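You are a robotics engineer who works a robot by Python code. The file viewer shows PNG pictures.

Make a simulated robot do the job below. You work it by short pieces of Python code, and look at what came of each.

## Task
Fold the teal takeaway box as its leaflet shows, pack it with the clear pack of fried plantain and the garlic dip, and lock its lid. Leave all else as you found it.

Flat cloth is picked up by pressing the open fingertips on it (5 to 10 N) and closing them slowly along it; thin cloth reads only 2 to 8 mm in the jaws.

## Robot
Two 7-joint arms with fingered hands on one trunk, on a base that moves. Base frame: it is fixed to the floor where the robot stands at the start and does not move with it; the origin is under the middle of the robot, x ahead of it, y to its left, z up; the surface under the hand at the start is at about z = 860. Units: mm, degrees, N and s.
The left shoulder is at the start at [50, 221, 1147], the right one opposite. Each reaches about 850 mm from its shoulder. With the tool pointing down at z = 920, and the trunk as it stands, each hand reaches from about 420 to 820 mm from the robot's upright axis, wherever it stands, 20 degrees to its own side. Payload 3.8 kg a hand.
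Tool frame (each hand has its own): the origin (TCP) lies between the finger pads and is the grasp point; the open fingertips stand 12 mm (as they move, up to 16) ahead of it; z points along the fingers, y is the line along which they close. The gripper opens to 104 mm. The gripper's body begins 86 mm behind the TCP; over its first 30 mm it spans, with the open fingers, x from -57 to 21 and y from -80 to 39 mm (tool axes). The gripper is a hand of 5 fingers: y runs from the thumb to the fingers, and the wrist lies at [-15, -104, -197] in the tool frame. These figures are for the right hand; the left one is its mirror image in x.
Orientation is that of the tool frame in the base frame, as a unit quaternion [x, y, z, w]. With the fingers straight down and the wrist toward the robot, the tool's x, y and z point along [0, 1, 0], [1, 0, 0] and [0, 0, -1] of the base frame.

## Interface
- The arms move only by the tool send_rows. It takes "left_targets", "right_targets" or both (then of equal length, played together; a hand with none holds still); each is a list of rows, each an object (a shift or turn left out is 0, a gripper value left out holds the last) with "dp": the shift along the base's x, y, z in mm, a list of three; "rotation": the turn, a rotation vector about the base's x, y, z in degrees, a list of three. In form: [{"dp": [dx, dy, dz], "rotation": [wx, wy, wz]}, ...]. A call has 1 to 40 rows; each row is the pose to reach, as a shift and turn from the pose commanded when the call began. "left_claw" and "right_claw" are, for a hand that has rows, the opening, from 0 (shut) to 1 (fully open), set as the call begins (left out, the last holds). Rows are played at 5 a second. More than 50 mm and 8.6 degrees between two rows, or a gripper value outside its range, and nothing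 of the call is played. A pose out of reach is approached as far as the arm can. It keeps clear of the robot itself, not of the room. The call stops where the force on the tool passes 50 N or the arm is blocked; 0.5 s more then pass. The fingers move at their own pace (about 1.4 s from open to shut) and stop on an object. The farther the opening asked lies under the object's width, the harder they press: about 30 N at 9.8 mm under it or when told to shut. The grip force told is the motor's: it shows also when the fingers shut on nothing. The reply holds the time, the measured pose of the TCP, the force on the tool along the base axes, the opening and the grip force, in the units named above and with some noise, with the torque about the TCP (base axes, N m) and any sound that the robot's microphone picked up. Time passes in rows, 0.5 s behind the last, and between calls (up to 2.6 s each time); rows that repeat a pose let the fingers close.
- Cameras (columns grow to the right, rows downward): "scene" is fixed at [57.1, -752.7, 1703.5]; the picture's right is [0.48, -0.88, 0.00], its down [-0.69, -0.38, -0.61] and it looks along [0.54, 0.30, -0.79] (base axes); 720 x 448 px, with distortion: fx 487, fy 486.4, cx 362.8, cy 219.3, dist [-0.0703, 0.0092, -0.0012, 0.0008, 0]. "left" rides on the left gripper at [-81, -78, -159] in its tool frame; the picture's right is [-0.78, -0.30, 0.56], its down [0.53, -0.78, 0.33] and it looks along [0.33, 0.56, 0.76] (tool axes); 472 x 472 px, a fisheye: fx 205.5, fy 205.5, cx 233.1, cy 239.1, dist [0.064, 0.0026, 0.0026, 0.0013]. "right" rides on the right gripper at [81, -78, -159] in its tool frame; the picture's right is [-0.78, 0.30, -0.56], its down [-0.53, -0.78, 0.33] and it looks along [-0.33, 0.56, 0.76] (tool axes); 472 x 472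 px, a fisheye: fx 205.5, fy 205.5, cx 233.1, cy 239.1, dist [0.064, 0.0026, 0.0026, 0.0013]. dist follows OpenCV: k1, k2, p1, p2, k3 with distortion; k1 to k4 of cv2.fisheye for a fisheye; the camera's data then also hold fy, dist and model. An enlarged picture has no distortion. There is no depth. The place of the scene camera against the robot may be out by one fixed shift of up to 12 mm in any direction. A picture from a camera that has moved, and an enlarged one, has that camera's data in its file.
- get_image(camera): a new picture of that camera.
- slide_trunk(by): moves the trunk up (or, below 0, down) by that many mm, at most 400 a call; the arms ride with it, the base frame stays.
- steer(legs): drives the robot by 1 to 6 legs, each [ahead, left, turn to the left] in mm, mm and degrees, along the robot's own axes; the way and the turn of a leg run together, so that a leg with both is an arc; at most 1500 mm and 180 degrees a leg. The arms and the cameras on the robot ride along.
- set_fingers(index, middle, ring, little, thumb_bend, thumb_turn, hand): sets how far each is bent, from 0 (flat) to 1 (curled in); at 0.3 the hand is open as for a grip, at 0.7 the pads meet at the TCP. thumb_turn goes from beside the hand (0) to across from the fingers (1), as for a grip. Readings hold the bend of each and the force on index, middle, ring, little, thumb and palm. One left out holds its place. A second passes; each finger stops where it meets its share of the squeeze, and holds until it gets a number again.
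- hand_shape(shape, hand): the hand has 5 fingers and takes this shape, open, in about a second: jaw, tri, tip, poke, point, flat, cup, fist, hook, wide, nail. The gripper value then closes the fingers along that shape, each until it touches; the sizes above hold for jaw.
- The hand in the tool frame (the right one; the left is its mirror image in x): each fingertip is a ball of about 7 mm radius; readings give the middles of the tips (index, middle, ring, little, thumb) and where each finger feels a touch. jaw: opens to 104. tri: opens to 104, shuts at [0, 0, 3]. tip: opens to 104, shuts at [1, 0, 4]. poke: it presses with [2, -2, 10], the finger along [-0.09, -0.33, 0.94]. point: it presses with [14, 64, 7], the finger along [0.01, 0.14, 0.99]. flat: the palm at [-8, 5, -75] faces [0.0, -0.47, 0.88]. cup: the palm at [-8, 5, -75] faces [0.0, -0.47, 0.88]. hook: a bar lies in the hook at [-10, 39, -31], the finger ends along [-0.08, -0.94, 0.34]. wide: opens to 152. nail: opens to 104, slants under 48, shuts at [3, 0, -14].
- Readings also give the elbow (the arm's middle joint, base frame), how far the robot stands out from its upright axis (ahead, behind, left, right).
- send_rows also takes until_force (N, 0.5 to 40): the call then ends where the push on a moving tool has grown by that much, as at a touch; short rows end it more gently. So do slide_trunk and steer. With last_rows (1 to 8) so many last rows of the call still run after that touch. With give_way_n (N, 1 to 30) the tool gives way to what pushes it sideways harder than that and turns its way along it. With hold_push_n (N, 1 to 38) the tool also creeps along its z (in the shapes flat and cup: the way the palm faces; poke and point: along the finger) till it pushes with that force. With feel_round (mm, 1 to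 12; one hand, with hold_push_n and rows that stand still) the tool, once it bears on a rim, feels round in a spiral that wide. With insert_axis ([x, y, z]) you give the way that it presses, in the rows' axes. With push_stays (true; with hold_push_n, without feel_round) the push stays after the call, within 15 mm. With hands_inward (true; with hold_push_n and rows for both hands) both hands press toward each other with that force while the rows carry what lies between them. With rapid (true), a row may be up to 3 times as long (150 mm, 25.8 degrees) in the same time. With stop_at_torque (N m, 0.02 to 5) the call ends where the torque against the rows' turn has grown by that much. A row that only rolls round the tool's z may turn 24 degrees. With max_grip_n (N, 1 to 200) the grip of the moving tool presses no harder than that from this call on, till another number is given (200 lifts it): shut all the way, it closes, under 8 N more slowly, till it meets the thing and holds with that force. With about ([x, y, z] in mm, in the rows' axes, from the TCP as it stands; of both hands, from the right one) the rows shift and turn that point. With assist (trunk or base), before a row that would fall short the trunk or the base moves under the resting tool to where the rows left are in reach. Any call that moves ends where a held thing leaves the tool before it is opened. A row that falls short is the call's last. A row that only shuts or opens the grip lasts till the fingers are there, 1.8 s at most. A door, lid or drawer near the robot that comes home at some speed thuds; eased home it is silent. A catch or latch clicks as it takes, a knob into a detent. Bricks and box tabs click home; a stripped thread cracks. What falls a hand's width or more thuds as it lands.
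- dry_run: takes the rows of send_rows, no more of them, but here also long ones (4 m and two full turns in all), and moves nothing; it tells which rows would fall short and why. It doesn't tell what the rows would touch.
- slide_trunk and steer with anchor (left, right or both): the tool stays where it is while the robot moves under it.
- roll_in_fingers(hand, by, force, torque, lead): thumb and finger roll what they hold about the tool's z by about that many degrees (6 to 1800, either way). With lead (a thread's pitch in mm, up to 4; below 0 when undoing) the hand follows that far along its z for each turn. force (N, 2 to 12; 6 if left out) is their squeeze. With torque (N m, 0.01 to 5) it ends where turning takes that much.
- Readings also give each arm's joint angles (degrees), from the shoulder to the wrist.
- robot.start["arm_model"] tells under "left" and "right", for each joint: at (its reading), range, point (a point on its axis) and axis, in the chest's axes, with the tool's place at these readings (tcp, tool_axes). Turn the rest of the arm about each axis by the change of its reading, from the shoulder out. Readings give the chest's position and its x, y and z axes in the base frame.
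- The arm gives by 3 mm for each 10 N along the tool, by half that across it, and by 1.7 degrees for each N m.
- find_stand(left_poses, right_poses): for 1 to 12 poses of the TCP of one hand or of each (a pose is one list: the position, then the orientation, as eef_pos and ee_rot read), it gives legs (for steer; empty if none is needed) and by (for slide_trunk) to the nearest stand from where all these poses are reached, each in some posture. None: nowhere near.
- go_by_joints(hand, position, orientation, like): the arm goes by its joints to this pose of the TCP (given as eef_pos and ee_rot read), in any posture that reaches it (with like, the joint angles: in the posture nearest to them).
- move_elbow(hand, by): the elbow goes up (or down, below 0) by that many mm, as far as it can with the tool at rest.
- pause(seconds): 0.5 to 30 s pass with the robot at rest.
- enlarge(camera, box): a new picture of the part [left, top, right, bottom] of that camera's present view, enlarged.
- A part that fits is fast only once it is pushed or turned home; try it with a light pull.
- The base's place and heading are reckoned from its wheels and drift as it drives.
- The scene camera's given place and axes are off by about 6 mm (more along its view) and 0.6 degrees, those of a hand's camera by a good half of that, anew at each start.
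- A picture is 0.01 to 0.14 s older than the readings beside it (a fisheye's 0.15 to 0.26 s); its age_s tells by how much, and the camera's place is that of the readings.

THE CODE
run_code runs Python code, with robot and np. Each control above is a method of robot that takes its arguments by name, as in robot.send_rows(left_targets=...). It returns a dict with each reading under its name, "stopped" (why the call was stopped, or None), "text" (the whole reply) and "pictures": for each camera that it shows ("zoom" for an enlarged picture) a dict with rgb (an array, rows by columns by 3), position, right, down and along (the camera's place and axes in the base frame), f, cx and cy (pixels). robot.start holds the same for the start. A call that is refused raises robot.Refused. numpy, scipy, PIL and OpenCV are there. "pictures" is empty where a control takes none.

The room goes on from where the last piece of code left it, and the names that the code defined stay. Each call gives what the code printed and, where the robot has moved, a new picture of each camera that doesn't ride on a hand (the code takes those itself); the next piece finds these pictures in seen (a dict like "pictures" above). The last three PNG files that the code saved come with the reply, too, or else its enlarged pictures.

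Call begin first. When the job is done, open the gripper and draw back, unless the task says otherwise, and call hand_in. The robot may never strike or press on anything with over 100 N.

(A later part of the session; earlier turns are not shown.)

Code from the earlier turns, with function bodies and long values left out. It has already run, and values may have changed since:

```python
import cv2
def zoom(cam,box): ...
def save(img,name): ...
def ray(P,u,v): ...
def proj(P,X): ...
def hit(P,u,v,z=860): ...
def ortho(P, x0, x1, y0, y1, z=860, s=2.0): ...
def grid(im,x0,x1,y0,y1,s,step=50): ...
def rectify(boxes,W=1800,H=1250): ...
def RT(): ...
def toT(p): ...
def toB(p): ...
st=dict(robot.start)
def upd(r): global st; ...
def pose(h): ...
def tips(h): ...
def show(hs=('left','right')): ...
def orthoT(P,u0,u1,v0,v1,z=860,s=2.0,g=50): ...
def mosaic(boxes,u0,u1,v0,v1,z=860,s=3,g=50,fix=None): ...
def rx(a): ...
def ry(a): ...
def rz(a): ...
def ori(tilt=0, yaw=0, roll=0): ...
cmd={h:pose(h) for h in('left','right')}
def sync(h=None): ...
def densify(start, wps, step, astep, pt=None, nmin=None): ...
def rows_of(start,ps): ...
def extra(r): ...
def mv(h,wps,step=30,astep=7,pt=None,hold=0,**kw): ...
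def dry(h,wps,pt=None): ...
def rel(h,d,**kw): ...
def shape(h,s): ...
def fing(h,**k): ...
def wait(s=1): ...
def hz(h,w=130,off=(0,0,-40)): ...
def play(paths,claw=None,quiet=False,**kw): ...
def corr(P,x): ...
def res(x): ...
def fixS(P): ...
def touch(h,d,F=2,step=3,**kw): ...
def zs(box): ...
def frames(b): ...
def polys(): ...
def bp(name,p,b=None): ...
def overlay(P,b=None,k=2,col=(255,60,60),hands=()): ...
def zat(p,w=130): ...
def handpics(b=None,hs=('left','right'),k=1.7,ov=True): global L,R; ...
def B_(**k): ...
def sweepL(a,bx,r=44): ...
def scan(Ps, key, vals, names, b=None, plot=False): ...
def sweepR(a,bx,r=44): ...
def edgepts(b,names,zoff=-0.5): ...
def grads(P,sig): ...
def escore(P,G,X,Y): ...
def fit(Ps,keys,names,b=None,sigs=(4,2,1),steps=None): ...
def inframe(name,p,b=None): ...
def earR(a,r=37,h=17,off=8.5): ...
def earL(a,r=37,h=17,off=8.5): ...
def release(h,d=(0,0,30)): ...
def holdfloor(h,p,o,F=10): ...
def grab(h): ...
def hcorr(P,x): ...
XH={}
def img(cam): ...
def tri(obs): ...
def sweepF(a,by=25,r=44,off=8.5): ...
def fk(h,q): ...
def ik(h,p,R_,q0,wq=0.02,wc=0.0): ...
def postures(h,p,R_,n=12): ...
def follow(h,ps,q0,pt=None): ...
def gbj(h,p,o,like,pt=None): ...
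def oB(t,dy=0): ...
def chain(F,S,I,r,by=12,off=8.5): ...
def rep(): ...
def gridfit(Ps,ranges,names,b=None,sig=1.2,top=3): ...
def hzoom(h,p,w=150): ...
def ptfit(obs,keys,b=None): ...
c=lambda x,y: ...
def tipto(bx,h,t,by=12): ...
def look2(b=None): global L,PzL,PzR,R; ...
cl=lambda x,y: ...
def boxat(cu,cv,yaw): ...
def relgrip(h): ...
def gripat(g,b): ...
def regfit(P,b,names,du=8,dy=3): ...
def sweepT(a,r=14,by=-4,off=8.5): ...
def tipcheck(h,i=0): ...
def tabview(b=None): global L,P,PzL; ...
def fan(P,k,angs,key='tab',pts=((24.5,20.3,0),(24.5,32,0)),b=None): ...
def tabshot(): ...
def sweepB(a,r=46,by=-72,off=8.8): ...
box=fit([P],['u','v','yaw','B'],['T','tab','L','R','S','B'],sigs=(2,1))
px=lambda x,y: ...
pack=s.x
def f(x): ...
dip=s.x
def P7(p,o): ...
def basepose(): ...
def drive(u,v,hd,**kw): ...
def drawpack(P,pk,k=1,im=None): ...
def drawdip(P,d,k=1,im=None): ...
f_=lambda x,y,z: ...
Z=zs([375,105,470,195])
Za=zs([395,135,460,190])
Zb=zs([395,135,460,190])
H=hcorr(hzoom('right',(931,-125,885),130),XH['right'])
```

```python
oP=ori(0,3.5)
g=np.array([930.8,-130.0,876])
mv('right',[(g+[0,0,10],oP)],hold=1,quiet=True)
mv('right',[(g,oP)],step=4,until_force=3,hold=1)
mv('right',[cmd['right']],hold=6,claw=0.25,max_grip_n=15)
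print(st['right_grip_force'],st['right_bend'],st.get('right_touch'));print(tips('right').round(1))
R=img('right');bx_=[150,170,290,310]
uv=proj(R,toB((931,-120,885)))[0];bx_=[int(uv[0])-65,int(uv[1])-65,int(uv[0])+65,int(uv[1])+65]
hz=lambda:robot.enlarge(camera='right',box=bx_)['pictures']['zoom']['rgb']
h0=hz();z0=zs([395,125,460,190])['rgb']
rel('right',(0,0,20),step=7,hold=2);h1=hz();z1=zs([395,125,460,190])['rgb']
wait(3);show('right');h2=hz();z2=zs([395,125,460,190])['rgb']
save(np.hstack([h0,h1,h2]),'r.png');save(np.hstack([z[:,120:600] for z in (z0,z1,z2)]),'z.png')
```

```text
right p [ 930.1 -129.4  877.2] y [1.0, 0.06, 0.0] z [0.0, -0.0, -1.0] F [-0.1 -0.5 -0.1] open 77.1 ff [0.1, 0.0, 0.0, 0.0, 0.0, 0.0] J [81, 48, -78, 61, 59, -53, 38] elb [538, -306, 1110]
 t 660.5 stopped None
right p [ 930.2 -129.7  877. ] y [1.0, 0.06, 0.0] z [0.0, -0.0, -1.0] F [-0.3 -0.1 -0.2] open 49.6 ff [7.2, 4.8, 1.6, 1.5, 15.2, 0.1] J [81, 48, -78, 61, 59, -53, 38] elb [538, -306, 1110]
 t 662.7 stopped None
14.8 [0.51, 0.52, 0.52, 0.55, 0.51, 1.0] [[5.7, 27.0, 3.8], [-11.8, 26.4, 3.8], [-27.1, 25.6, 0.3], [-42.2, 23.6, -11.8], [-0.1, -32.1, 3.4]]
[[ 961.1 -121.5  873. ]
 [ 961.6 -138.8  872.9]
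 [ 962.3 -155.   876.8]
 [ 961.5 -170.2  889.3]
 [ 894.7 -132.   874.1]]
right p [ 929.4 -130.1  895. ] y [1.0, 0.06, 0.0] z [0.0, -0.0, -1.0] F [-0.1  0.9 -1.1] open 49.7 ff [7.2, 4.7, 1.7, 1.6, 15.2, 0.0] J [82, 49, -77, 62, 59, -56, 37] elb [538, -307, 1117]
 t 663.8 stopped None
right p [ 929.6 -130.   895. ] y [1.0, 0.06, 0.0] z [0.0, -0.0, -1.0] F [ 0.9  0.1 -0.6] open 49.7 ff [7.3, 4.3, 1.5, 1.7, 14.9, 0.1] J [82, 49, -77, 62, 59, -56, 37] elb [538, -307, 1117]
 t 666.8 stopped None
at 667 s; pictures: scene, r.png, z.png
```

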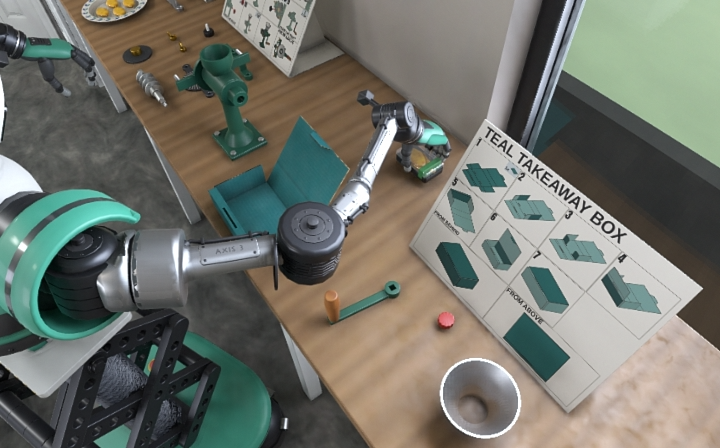

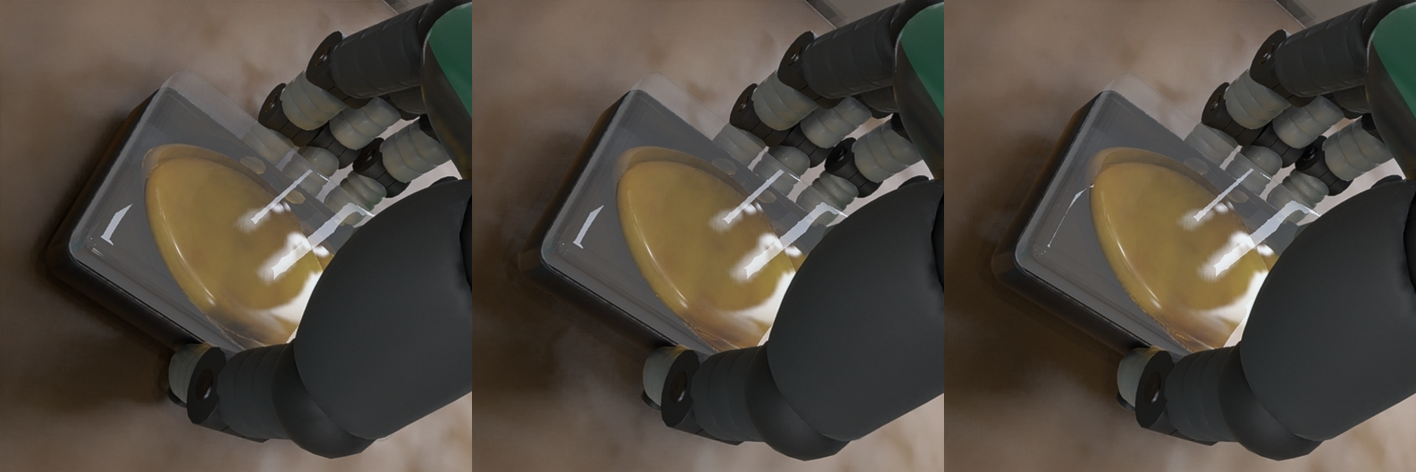

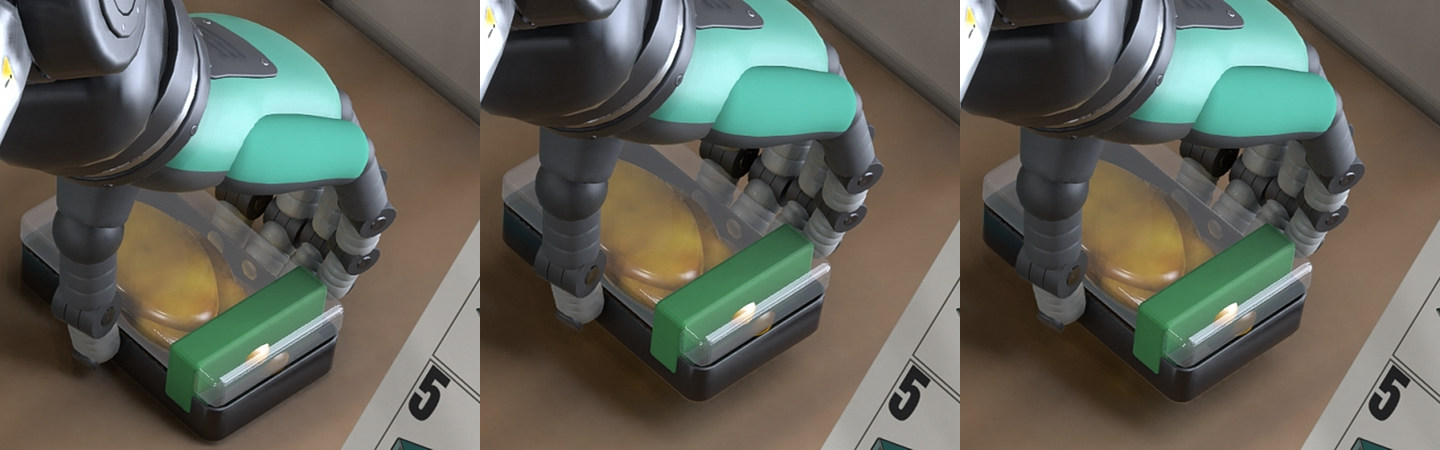

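```python
oQ=ori(0,-1)
mv('right',[((925,-128,1000),oP),((860,-115,1088),oP),((720,-70,1088),oQ)],hold=1,step=35)
drive(10,-10,basepose()[2])
tp=bp('floor',(80,-33,0));print(tp)
mv('right',[((tp[0],tp[1],1060),oQ),((tp[0],tp[1],965),oQ)],hold=2)
R=img('right');save(overlay(R,box,2),'r.png')
Z2=zs([190,130,340,280]);save(overlay(Z2,box,1),'z2.png')
```

```text
right p [ 719.2  -71.6 1087.1] y [1.0, -0.02, -0.0] z [-0.0, 0.0, -1.0] F [-0.6  0.1 -1. ] open 49.9 ff [8.1, 4.2, 1.4, 1.7, 15.4, 0.0] J [96, 64, -69, 116, 63, -97, 67] elb [504, -374, 1175]
 t 669.9 stopped None
[] [ 10.9 -10.3  21.6]
left p [ 251.   431.4 1029.9] y [1.0, -0.03, 0.08] z [0.08, 0.0, -1.0] F [0.3 0.  0.8] open 40.2 ff [0.0, 0.0, 0.0, 0.0, 0.0, 0.1] J [86, 109, -70, 135, 96, -52, 4] elb [-201, 452, 1190]
right p [ 580.3  -74.2 1088.6] y [1.0, -0.02, 0.0] z [0.0, 0.0, -1.0] F [-0.6 -0.5 -0.5] open 49.6 ff [7.5, 3.9, 1.6, 2.1, 15.0, 0.0] J [96, 64, -69, 116, 63, -97, 67] elb [368, -381, 1176]
 t 672.5 stopped None
[579.4 -67.7 861. ]
right p [578.6 -67.6 964.8] y [1.0, -0.02, 0.0] z [0.0, 0.0, -1.0] F [ 0.6 -0.6 -1.6] open 49.6 ff [7.2, 4.1, 1.3, 1.5, 13.9, 0.1] J [82, 66, -75, 120, 50, -85, 75] elb [357, -388, 1138]
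 t 674.0 stopped None
at 674 s; pictures: scene, r.png, z2.png
```

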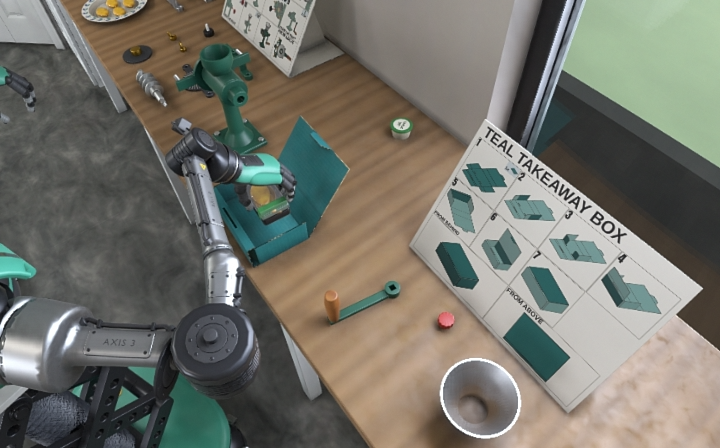

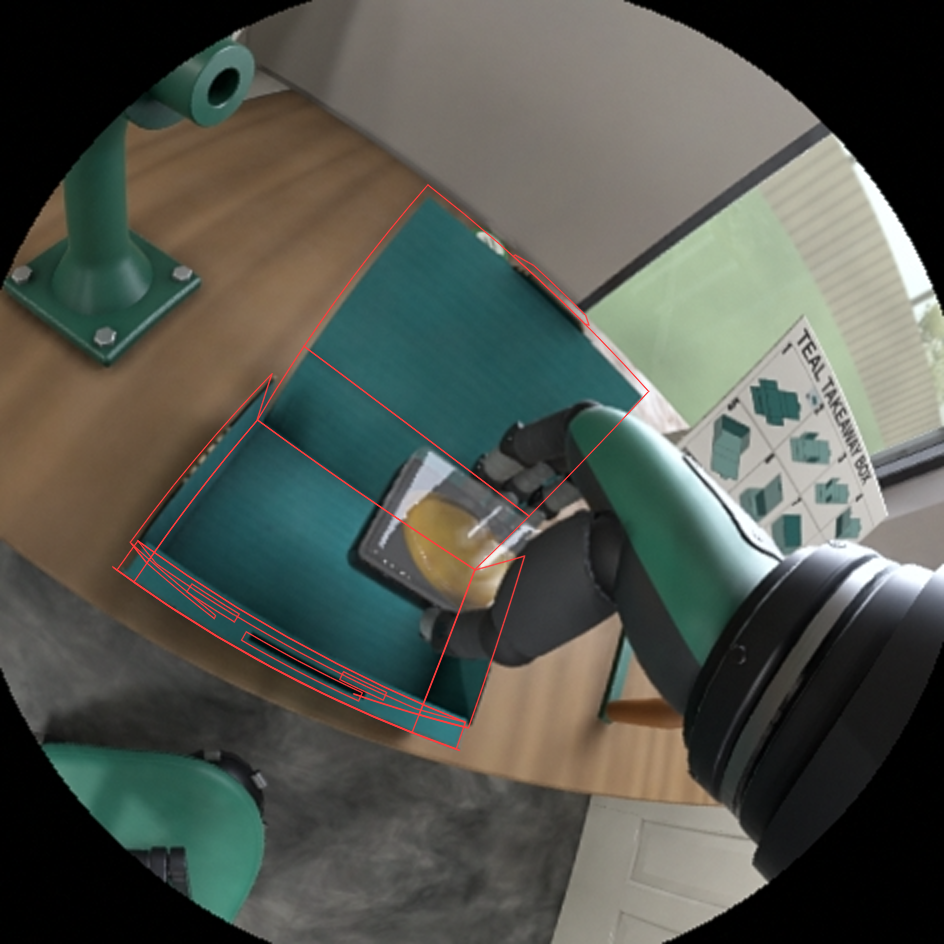

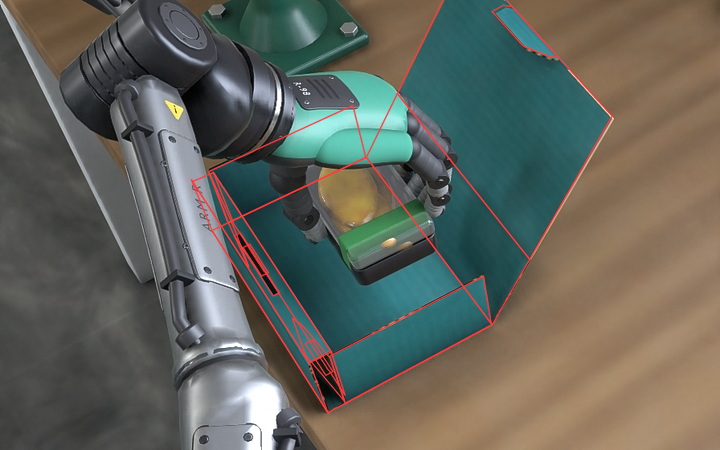

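```python
tp=tp+[0,-1,0]
mv('right',[((tp[0],tp[1],892),oQ)],step=10,until_force=3,hold=1)
if not st['stopped']:
    r=touch('right',(0,0,-18),F=2.5,step=2)
print(st['right_mean force'],pose('right')[0])
R=img('right');save(overlay(R,box,2),'r.png')
Z2=zs([190,130,340,280]);save(overlay(Z2,box,1),'z2.png')
```

```text
right p [578.3 -68.5 892.4] y [1.0, -0.02, 0.0] z [0.0, 0.0, -1.0] F [ 0.2 -0.5 -1.1] open 49.6 ff [7.9, 3.8, 1.5, 1.8, 14.9, 0.0] J [76, 66, -80, 118, 42, -77, 80] elb [352, -385, 1118]
 t 677.3 stopped None
  >> stopped in row 9 (right hand): the force on the tool changed by as much as was asked; the commanded pose now lies on the row's line, as far along as the tool got
right p [578.5 -68.  877.9] y [1.0, -0.02, 0.0] z [0.0, 0.0, -1.0] F [-0.9 -1.  -1.1] open 49.8 ff [8.0, 4.0, 1.4, 1.8, 14.9, 0.0] J [74, 66, -81, 117, 40, -76, 81] elb [353, -383, 1113]
 t 680.2 stopped None
  tips [[609.7, -62.1, 873.8], [609.1, -79.6, 873.7], [542.3, -67.5, 874.3]] stopped in row 9 (right hand): the force on the tool changed by as much as was asked; the commanded pose now lies on the row's line, as far along as the tool got
[-0.43, 0.08, -0.82] [578.5 -68.  877.9]
at 680 s; pictures: scene, r.png, z2.png
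```

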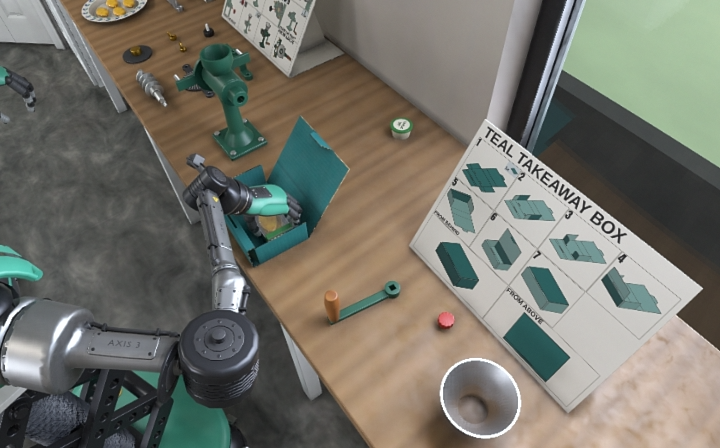

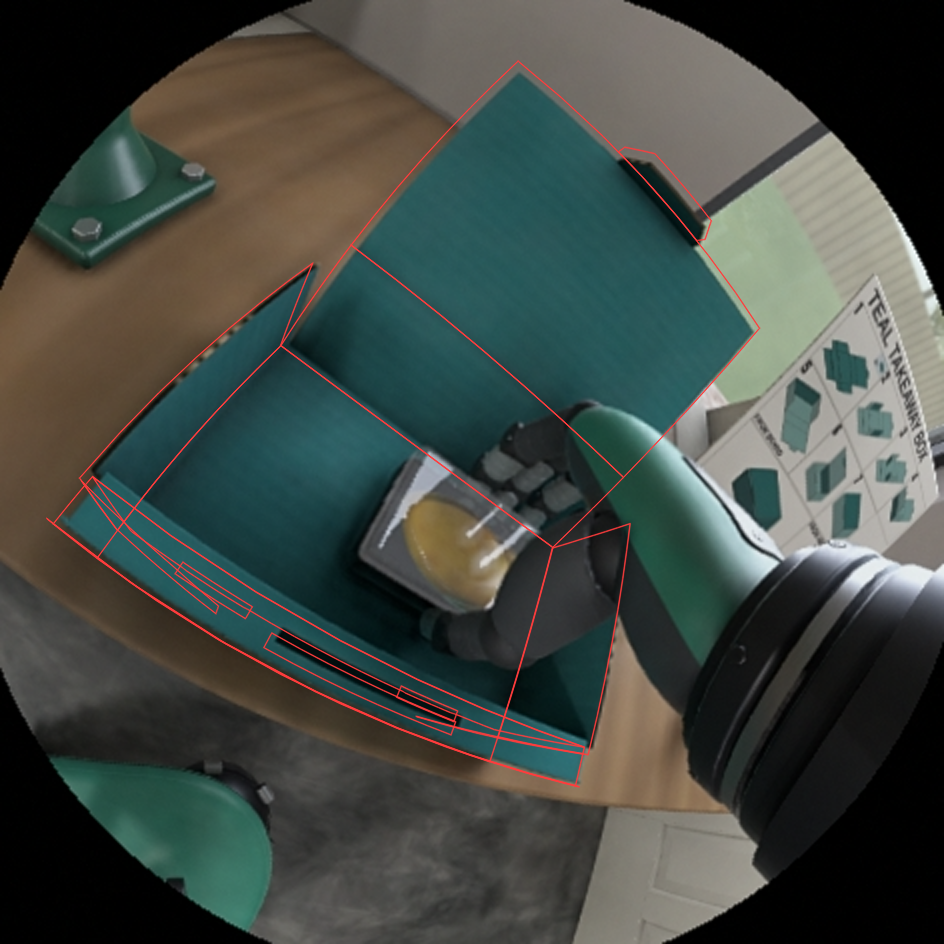

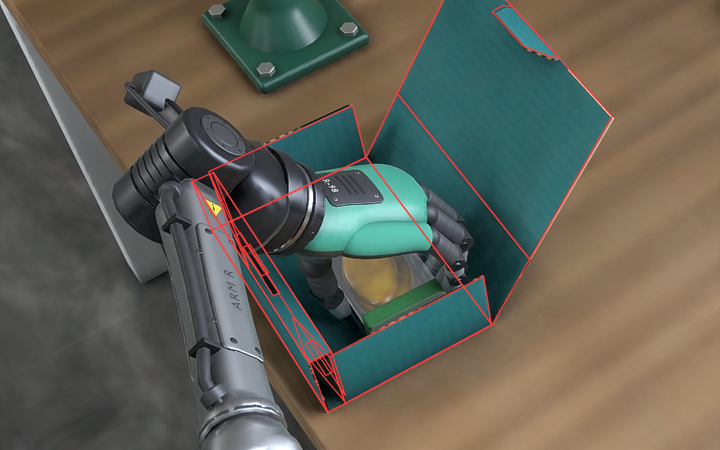

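```python
mv('right',[cmd['right']],hold=5,claw=0.63)
print(tips('right').round(1))
r=rel('right',(0,0,60),step=8,until_force=4,hold=1)
if not st['stopped']:
    mv('right',[((580,-70,1085),oQ)],hold=1)
R=img('right');save(overlay(R,box,2),'r.png')
Z2=zs([190,130,340,280]);save(overlay(Z2,box,1),'z2.png')
```

```text
right p [578.5 -68.  878.2] y [1.0, -0.02, 0.0] z [0.0, 0.0, -1.0] F [ 0.4 -0.5  0.5] open 65.0 ff [0.0, 0.1, 0.0, 0.0, 0.1, 0.1] J [74, 66, -81, 117, 40, -76, 81] elb [352, -387, 1115]
 t 682.4 stopped None
[[ 618.5  -62.6  874.8]
 [ 617.5  -80.   874.1]
 [ 618.4  -97.1  878.2]
 [ 621.3 -111.8  889.9]
 [ 537.1  -67.7  875.1]]
right p [577.6 -68.6 938. ] y [1.0, -0.02, 0.0] z [0.0, 0.0, -1.0] F [-0.1  0.9  0.5] open 65.0 ff [0.1, 0.1, 0.0, 0.1, 0.0, 0.0] J [79, 66, -76, 120, 47, -82, 77] elb [355, -387, 1128]
 t 685.2 stopped None
right p [ 580.4  -70.5 1087.4] y [1.0, -0.02, 0.0] z [0.0, 0.0, -1.0] F [-0.3 -0.5 -0.6] open 65.0 ff [0.0, 0.0, 0.0, 0.0, 0.0, 0.0] J [94, 63, -66, 115, 62, -98, 67] elb [369, -372, 1170]
 t 686.7 stopped None
at 687 s; pictures: scene, r.png, z2.png
```

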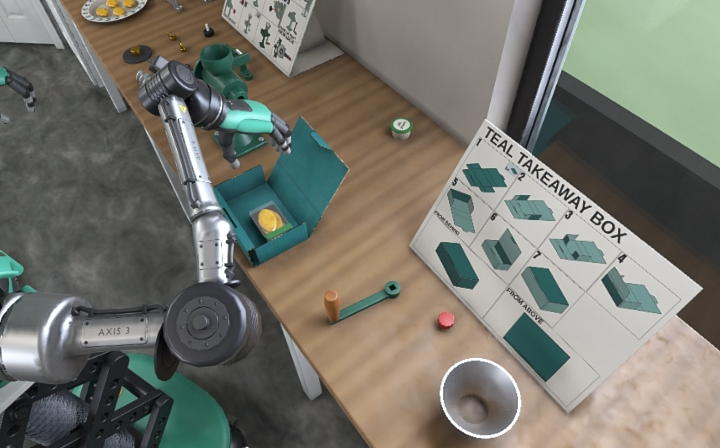

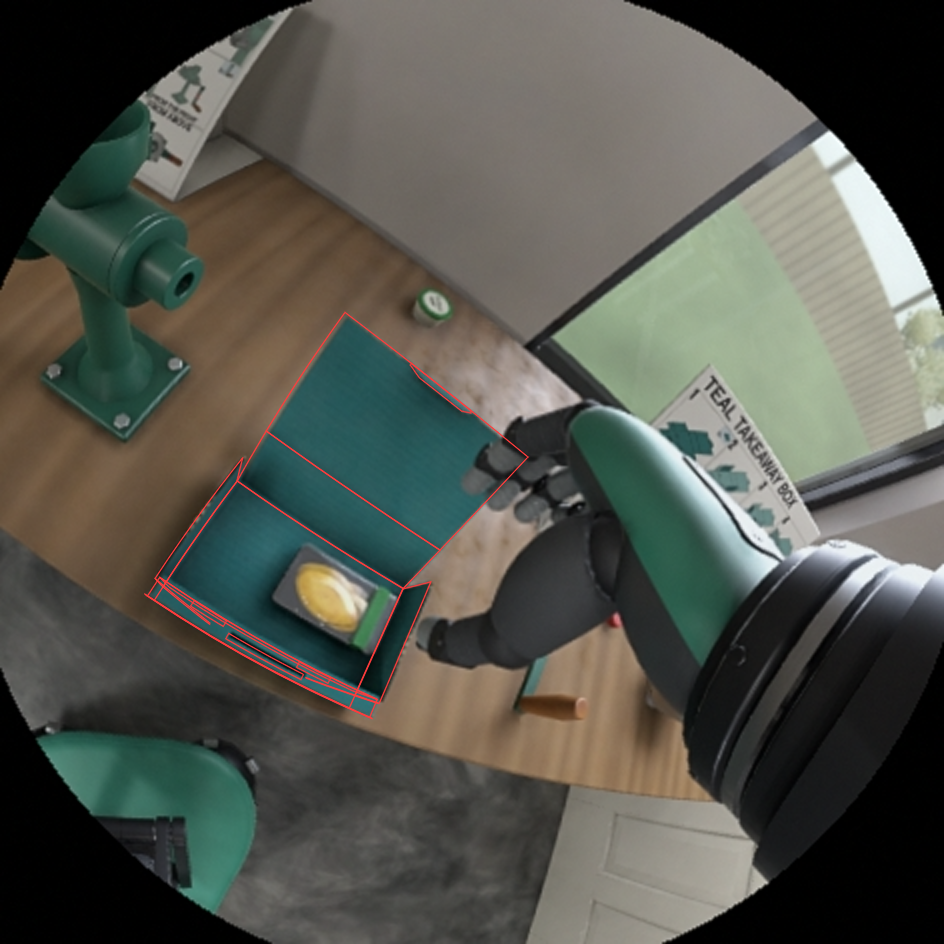

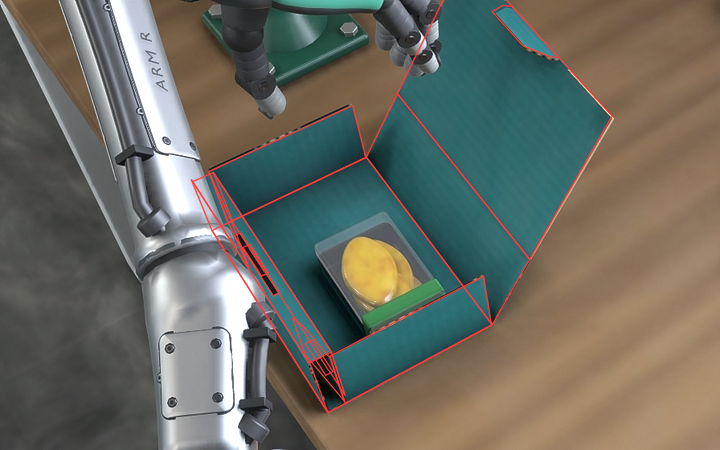

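```python
shape('right','tri')
mv('right',[((580,-70,1100),ori(3,10))],hold=1,claw=0.75)
drive(170,-10,basepose()[2])
oD=ori(3,20)
print(st['right_fingertips'])
dry('right',[((880,-30,1090),oD),((980,-11,1000),oD),((980,-11,877),oD)])
mv('right',[((880,-30,1090),oD),((980,-11,1000),oD),((980,-11,940),oD)],hold=2)
R=img('right');H=hcorr(hzoom('right',(980,-11,885),130),XH['right']);save(drawdip(H,dip,2),'r.png')
print(tips('right').round(1))
```

```text
right tri [0.31, 0.3, 0.92, 0.92, 0.33, 0.98] [[9.0, 57.7, 2.6], [-8.7, 59.7, 3.3], [-24.4, -8.5, -50.0], [-36.8, -9.0, -55.6], [-0.5, -59.4, 2.6]] []
right p [ 580.4  -71.3 1101. ] y [0.98, 0.18, 0.05] z [0.05, 0.0, -1.0] F [-0.5 -0.  -0.2] open 78.0 ff [0.1, 0.0, 0.0, 0.0, 0.0, 0.1] J [93, 67, -64, 117, 65, -91, 56] elb [355, -388, 1170]
 t 688.7 stopped None
[] [166.6  -8.1  21.2]
left p [ 408.9  430.2 1031.3] y [1.0, -0.04, 0.08] z [0.08, 0.0, -1.0] F [-0.4 -0.8 -0.3] open 40.2 ff [0.0, 0.1, 0.0, 0.0, 0.0, 0.0] J [86, 109, -70, 135, 96, -52, 4] elb [-40, 452, 1187]
right p [ 737.6  -72.5 1102. ] y [0.98, 0.17, 0.05] z [0.05, 0.01, -1.0] F [ 0.   0.9 -0.6] open 77.2 ff [0.0, 0.0, 0.1, 0.0, 0.0, 0.1] J [93, 67, -64, 117, 65, -91, 57] elb [513, -389, 1172]
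 t 691.6 stopped None
[[8.7, 46.2, 3.6], [-9.2, 46.2, 4.4], [-24.7, -6.6, -54.9], [-36.3, -8.4, -62.7], [-0.1, -46.9, 3.4]]
every row is in reach
right fingertips at the last pose, as now bent (base frame): [[934.0, -410.0, 874.0], [933.0, -428.0, 874.0], [876.0, -439.0, 930.0], [874.0, -450.0, 937.0], [841.0, -411.0, 870.0]]
right p [980.6 -11.7 939.7] y [0.94, 0.34, 0.05] z [0.05, 0.02, -1.0] F [ 0.4 -0.2  0.3] open 77.2 ff [0.1, 0.0, 0.0, 0.1, 0.0, 0.1] J [86, 26, -66, 37, 61, -54, 12] elb [578, -203, 1126]
 t 694.5 stopped None
[[1021.2   12.3  938.5]
 [1027.3   -4.5  937.7]
 [ 980.2  -38.   994.2]
 [ 982.1  -49.7 1001.9]
 [ 936.8  -27.7  933.9]]
at 695 s; pictures: scene, r.png
```

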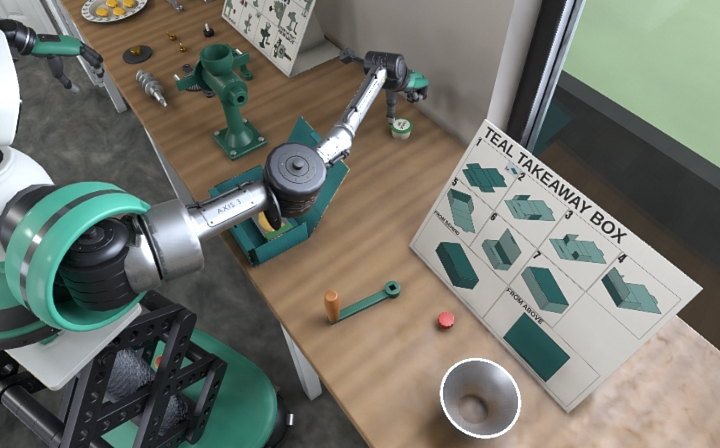

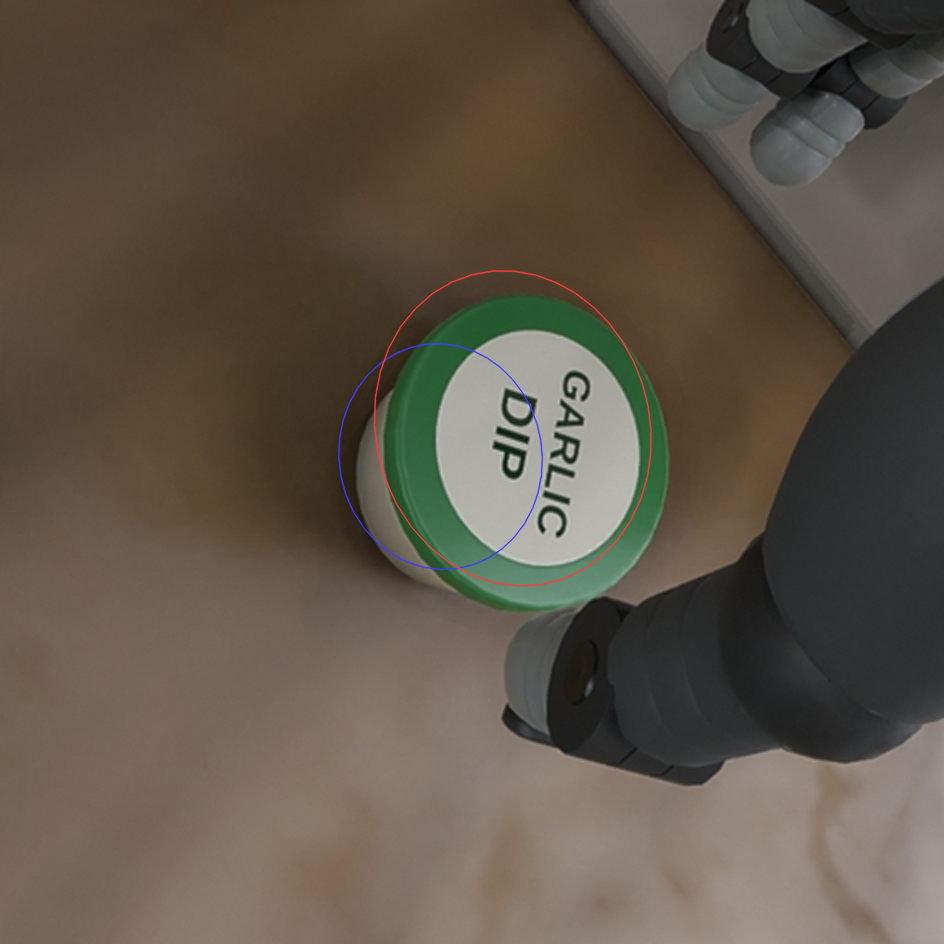

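```python
k=2;c=toT(hit(H,(538+.5)/k-.5,(447+.5)/k-.5,890));print(c)
dip[:2]=c[:2]
g=np.array([c[0],c[1],879.5])
mv('right',[(g+[0,0,35],oD)],hold=1,quiet=True)
mv('right',[(g,oD)],step=6,until_force=3,hold=1)
print(tips('right').round(1));print(fk('right',np.array(st['right_joint angles']))[2][[3,5]].round())
R=img('right');H=hcorr(hzoom('right',(980,-11,885),150),XH['right']);save(drawdip(H,dip,2),'r.png')
Z=zs([290,70,450,170]);save(Z['rgb'],'z.png')
```

```text
[979.3 -16.1 890. ]
right p [979.8 -16.4 878.5] y [0.94, 0.34, 0.05] z [0.04, 0.02, -1.0] F [ 0.4 -0.1 -0.1] open 77.2 ff [0.1, 0.0, 0.0, 0.0, 0.0, 0.1] J [82, 25, -69, 33, 64, -47, 10] elb [577, -197, 1106]
 t 697.1 stopped None
[[1020.3    7.6  877.1]
 [1026.5   -9.2  876.3]
 [ 979.6  -42.9  933. ]
 [ 981.5  -54.5  940.7]
 [ 936.   -32.5  872.8]]
[[ 575. -195. 1103.]
 [ 877.  -69. 1071.]]
at 697 s; pictures: scene, r.png, z.png
```

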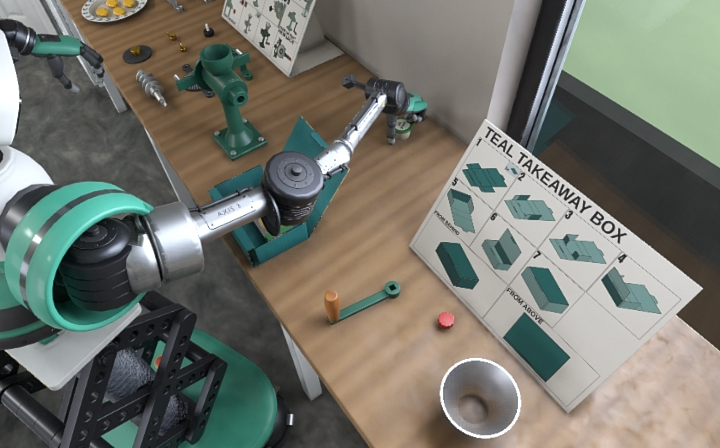

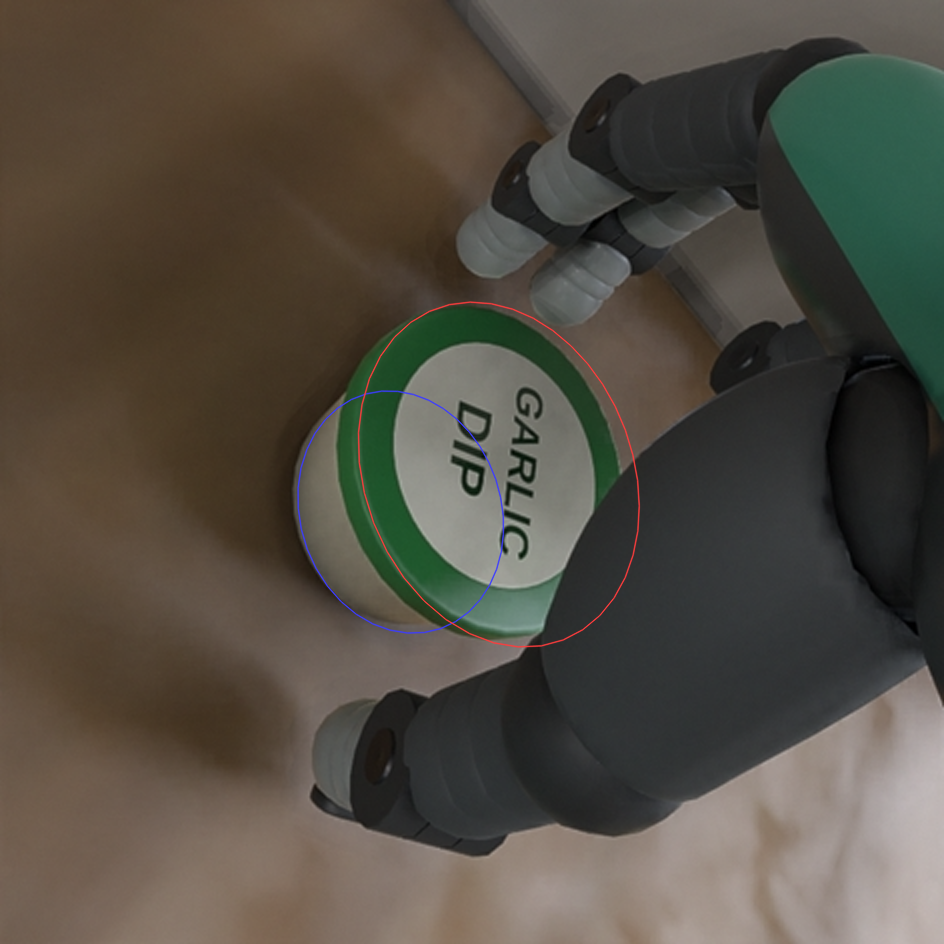

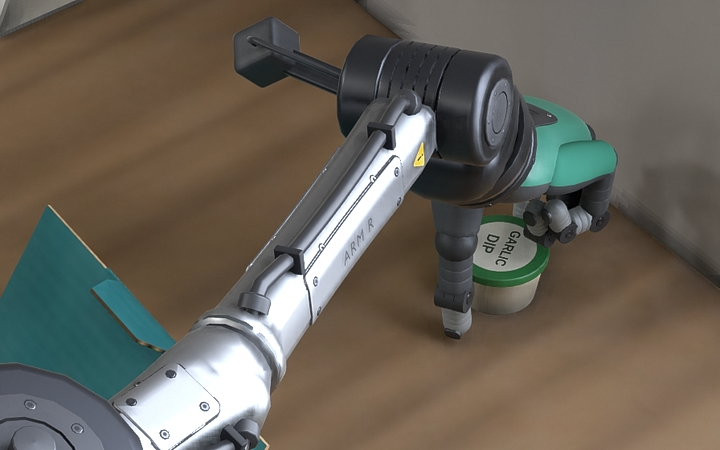

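```python
rel('right',(-0.5,1.5,0),hold=1,quiet=True)
mv('right',[cmd['right']],hold=7,claw=0.2,max_grip_n=12)
print(st['right_grip_force'],st['right_bend'],st.get('right_touch'));print(tips('right').round(1))
R=img('right');uv=proj(R,toB((980,-15,880)))[0];bx_=[int(uv[0])-60,int(uv[1])-60,int(uv[0])+60,int(uv[1])+60]
h0=hz();z0=zs([370,95,440,150])['rgb']
rel('right',(0,0,20),step=7,hold=2);h1=hz();z1=zs([370,95,440,150])['rgb']
wait(2.5);show('right');h2=hz();z2=zs([370,95,440,150])['rgb'];print(st['right_mean force'])
save(np.hstack([h0,h1,h2]),'r.png');save(np.hstack([z[:,120:600] for z in (z0,z1,z2)]),'z.png')
```

```text
right p [980.1 -14.2 878.4] y [0.94, 0.34, 0.05] z [0.05, 0.02, -1.0] F [ 0.8 -0.4  0.7] open 38.7 ff [5.3, 6.3, 0.0, 0.0, 11.6, 0.1] J [81, 25, -69, 34, 63, -47, 11] elb [575, -196, 1101]
 t 700.3 stopped None
11.8 [0.57, 0.56, 1.0, 1.0, 0.55, 1.0] [[7.1, 19.9, 2.9], [-8.1, 20.8, 3.3], None, None, [0.2, -24.0, 1.9]]
[[1000.3    1.9  875.3]
 [1006.7  -14.9  875.5]
 [ 980.4  -41.4  942.9]
 [ 984.4  -51.8  948.2]
 [ 953.   -24.   874.2]]
right p [978.8 -15.4 897.6] y [0.94, 0.34, 0.05] z [0.05, 0.02, -1.0] F [-0.1  0.2 -0.9] open 38.7 ff [5.5, 6.3, 0.1, 0.1, 11.6, 0.0] J [83, 26, -68, 36, 63, -49, 12] elb [577, -203, 1110]
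 t 701.4 stopped None
right p [978.8 -15.1 897.3] y [0.94, 0.34, 0.05] z [0.05, 0.02, -1.0] F [ 1.4  0.6 -0.6] open 38.4 ff [5.3, 6.3, 0.1, 0.0, 11.5, 0.0] J [83, 26, -68, 36, 63, -49, 12] elb [577, -203, 1110]
 t 703.9 stopped None
[0.05, 0.17, -0.75]
at 704 s; pictures: scene, r.png, z.png
```

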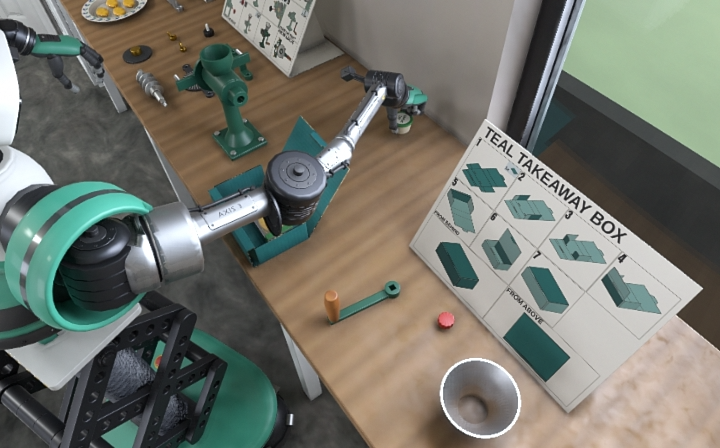

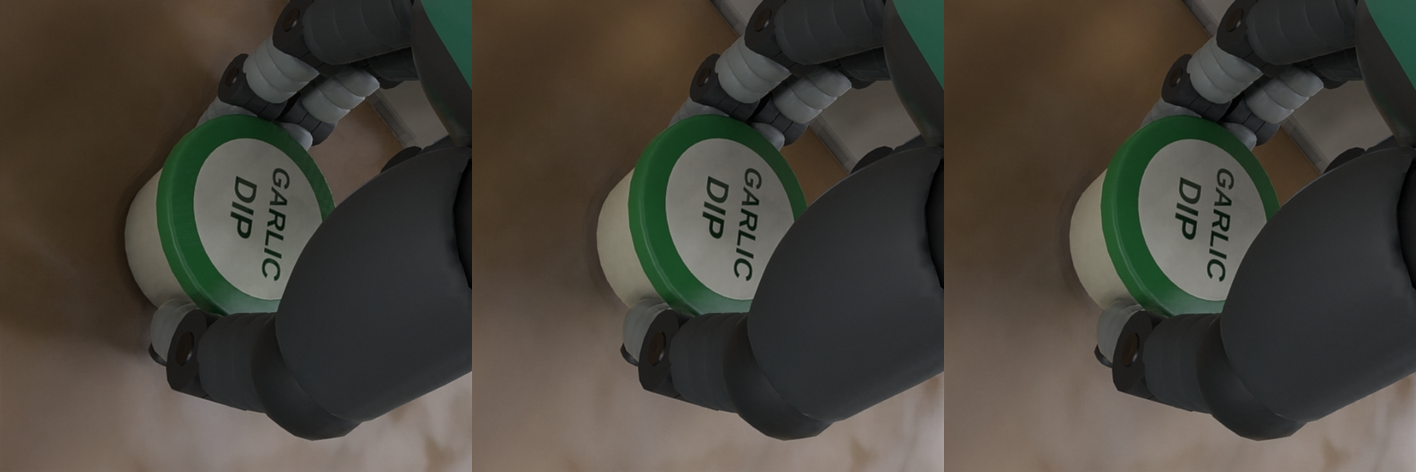

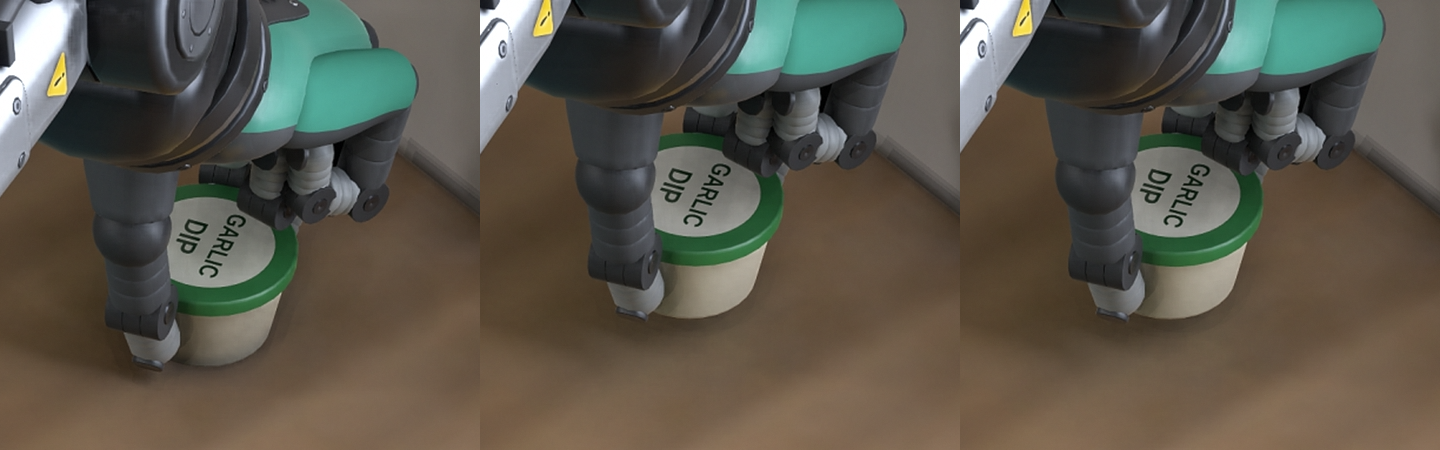

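```python
oE=ori(3,3)
mv('right',[((975,-15,1000),oD),((890,-25,1090),oD),((740,-20,1090),oE)],hold=1,step=35)
drive(10,-10,basepose()[2])
tp=bp('floor',(78,53,0));print(tp)
mv('right',[((tp[0],tp[1],1060),oE),((tp[0],tp[1],945),oE)],hold=2)
R=img('right');save(drawdip(R,np.r_[tp[0]-2,tp[1],27,21,30,862],2,im=overlay(R,box,2)),'r.png')
Z2=zs([190,130,340,280]);save(overlay(Z2,box,1),'z2.png')
```

```text
right p [ 740.   -19.8 1088.3] y [1.0, 0.05, 0.05] z [0.05, 0.0, -1.0] F [-0.5 -0.   0. ] open 38.3 ff [5.4, 6.4, 0.1, 0.0, 11.5, 0.1] J [95, 55, -68, 113, 58, -98, 68] elb [547, -340, 1168]
 t 707.0 stopped None
[] [ 10.  -13.6  21.3]
left p [ 254.9  426.  1030.4] y [1.0, -0.04, 0.08] z [0.08, 0.0, -1.0] F [-0.4 -0.1 -0.2] open 40.2 ff [0.0, 0.0, 0.0, 0.0, 0.0, 0.0] J [86, 109, -70, 135, 96, -53, 4] elb [-191, 448, 1187]
right p [ 584.4  -23.8 1088.8] y [1.0, 0.05, 0.05] z [0.05, 0.0, -1.0] F [0.3 1.  0.1] open 38.3 ff [5.4, 6.4, 0.1, 0.1, 11.5, 0.0] J [95, 55, -67, 113, 58, -98, 68] elb [391, -344, 1169]
 t 709.7 stopped None
[582.1  18.3 861. ]
right p [582.5  17.6 945.9] y [1.0, 0.05, 0.05] z [0.05, 0.0, -1.0] F [-0.2  0.  -0.3] open 38.2 ff [5.4, 6.5, 0.1, 0.0, 11.5, 0.0] J [82, 50, -77, 113, 42, -87, 79] elb [396, -323, 1115]
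 t 711.5 stopped None
at 712 s; pictures: scene, r.png, z2.png
```

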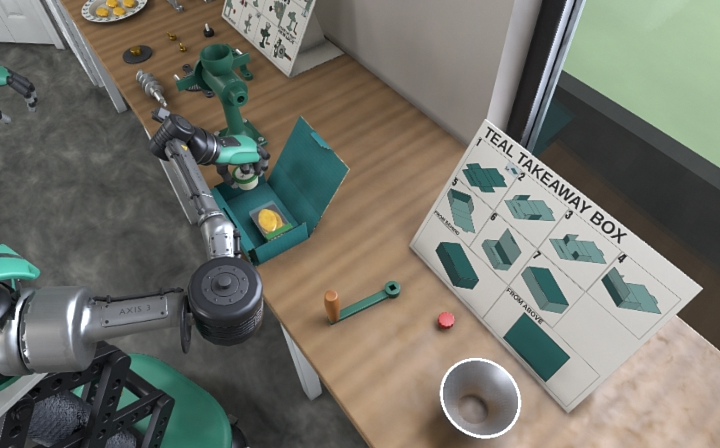

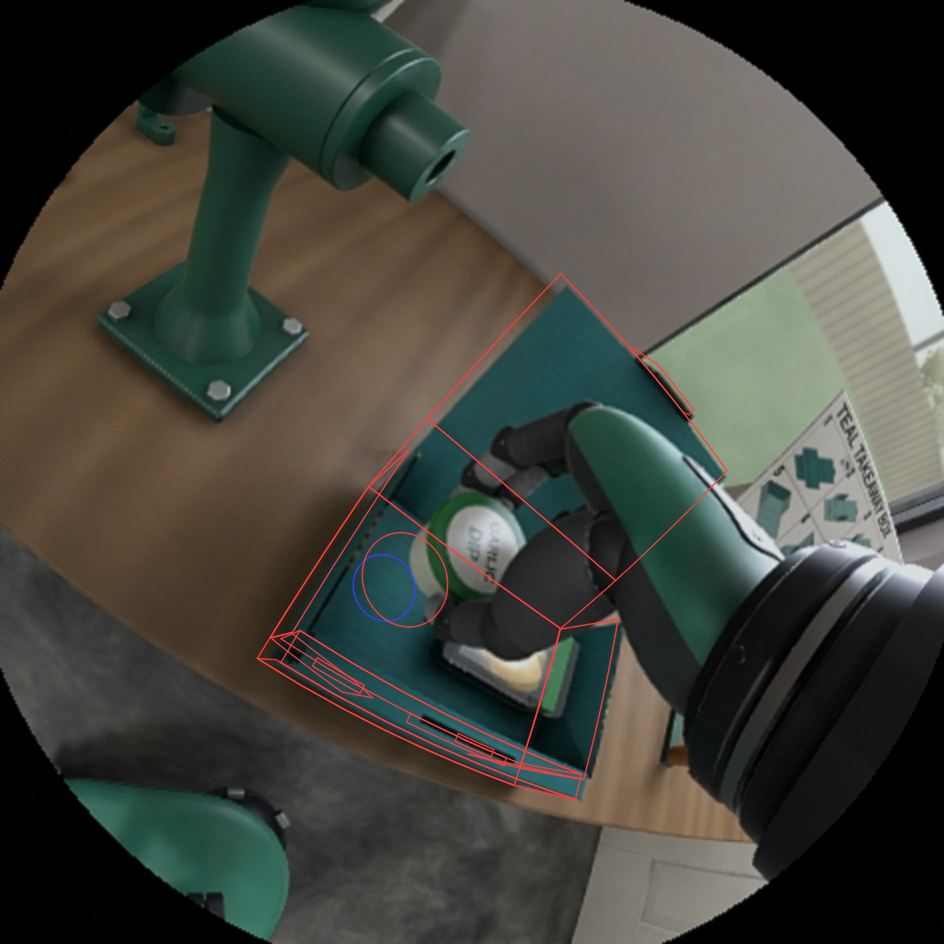

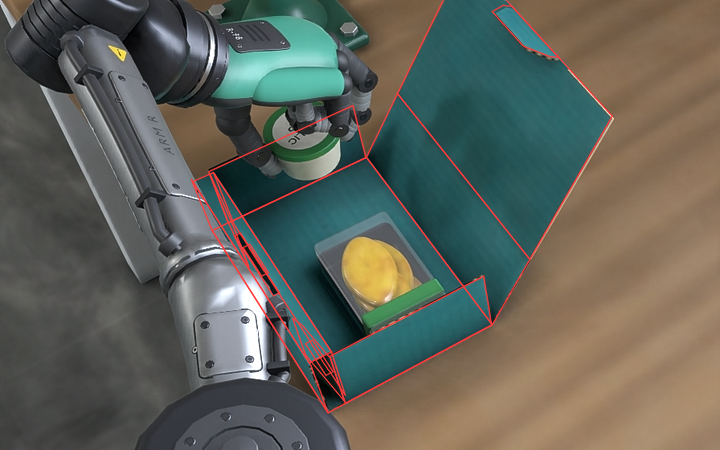

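```python
tp=tp+[0,-4,0]
mv('right',[((tp[0],tp[1],945),oE)],quiet=True)
mv('right',[((tp[0],tp[1],892),oE)],step=10,until_force=3,hold=1)
if not st['stopped']:
    r=touch('right',(0,0,-18),F=2.5,step=2)
print(st['right_mean force'],pose('right')[0])
R=img('right');save(overlay(R,B_(v=box['v']-5),2),'r.png')
Z2=zs([190,130,340,280]);save(overlay(Z2,box,1),'z2.png')
```

```text
right p [581.2  13.9 892.2] y [1.0, 0.05, 0.05] z [0.05, 0.0, -1.0] F [ 0.3 -0.1 -0.8] open 37.7 ff [5.5, 6.2, 0.0, 0.1, 11.5, 0.0] J [77, 50, -81, 112, 36, -82, 82] elb [391, -327, 1099]
 t 714.5 stopped None
  >> stopped in row 9 (right hand): the force on the tool changed by as much as was asked; the commanded pose now lies on the row's line, as far along as the tool got
right p [580.5  13.1 879. ] y [1.0, 0.05, 0.05] z [0.05, 0.0, -1.0] F [0.3 0.5 1.4] open 37.7 ff [5.5, 6.5, 0.1, 0.1, 11.4, 0.1] J [76, 50, -81, 111, 35, -81, 83] elb [392, -327, 1093]
 t 717.3 stopped None
  tips [[604.2, 23.1, 875.9], [605.8, 4.5, 876.2], [551.8, 11.7, 874.7]] stopped in row 9 (right hand): the force on the tool changed by as much as was asked; the commanded pose now lies on the row's line, as far along as the tool got
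[-0.03, -0.38, 1.0] [580.5  13.1 879. ]
at 717 s; pictures: scene, r.png, z2.png
```

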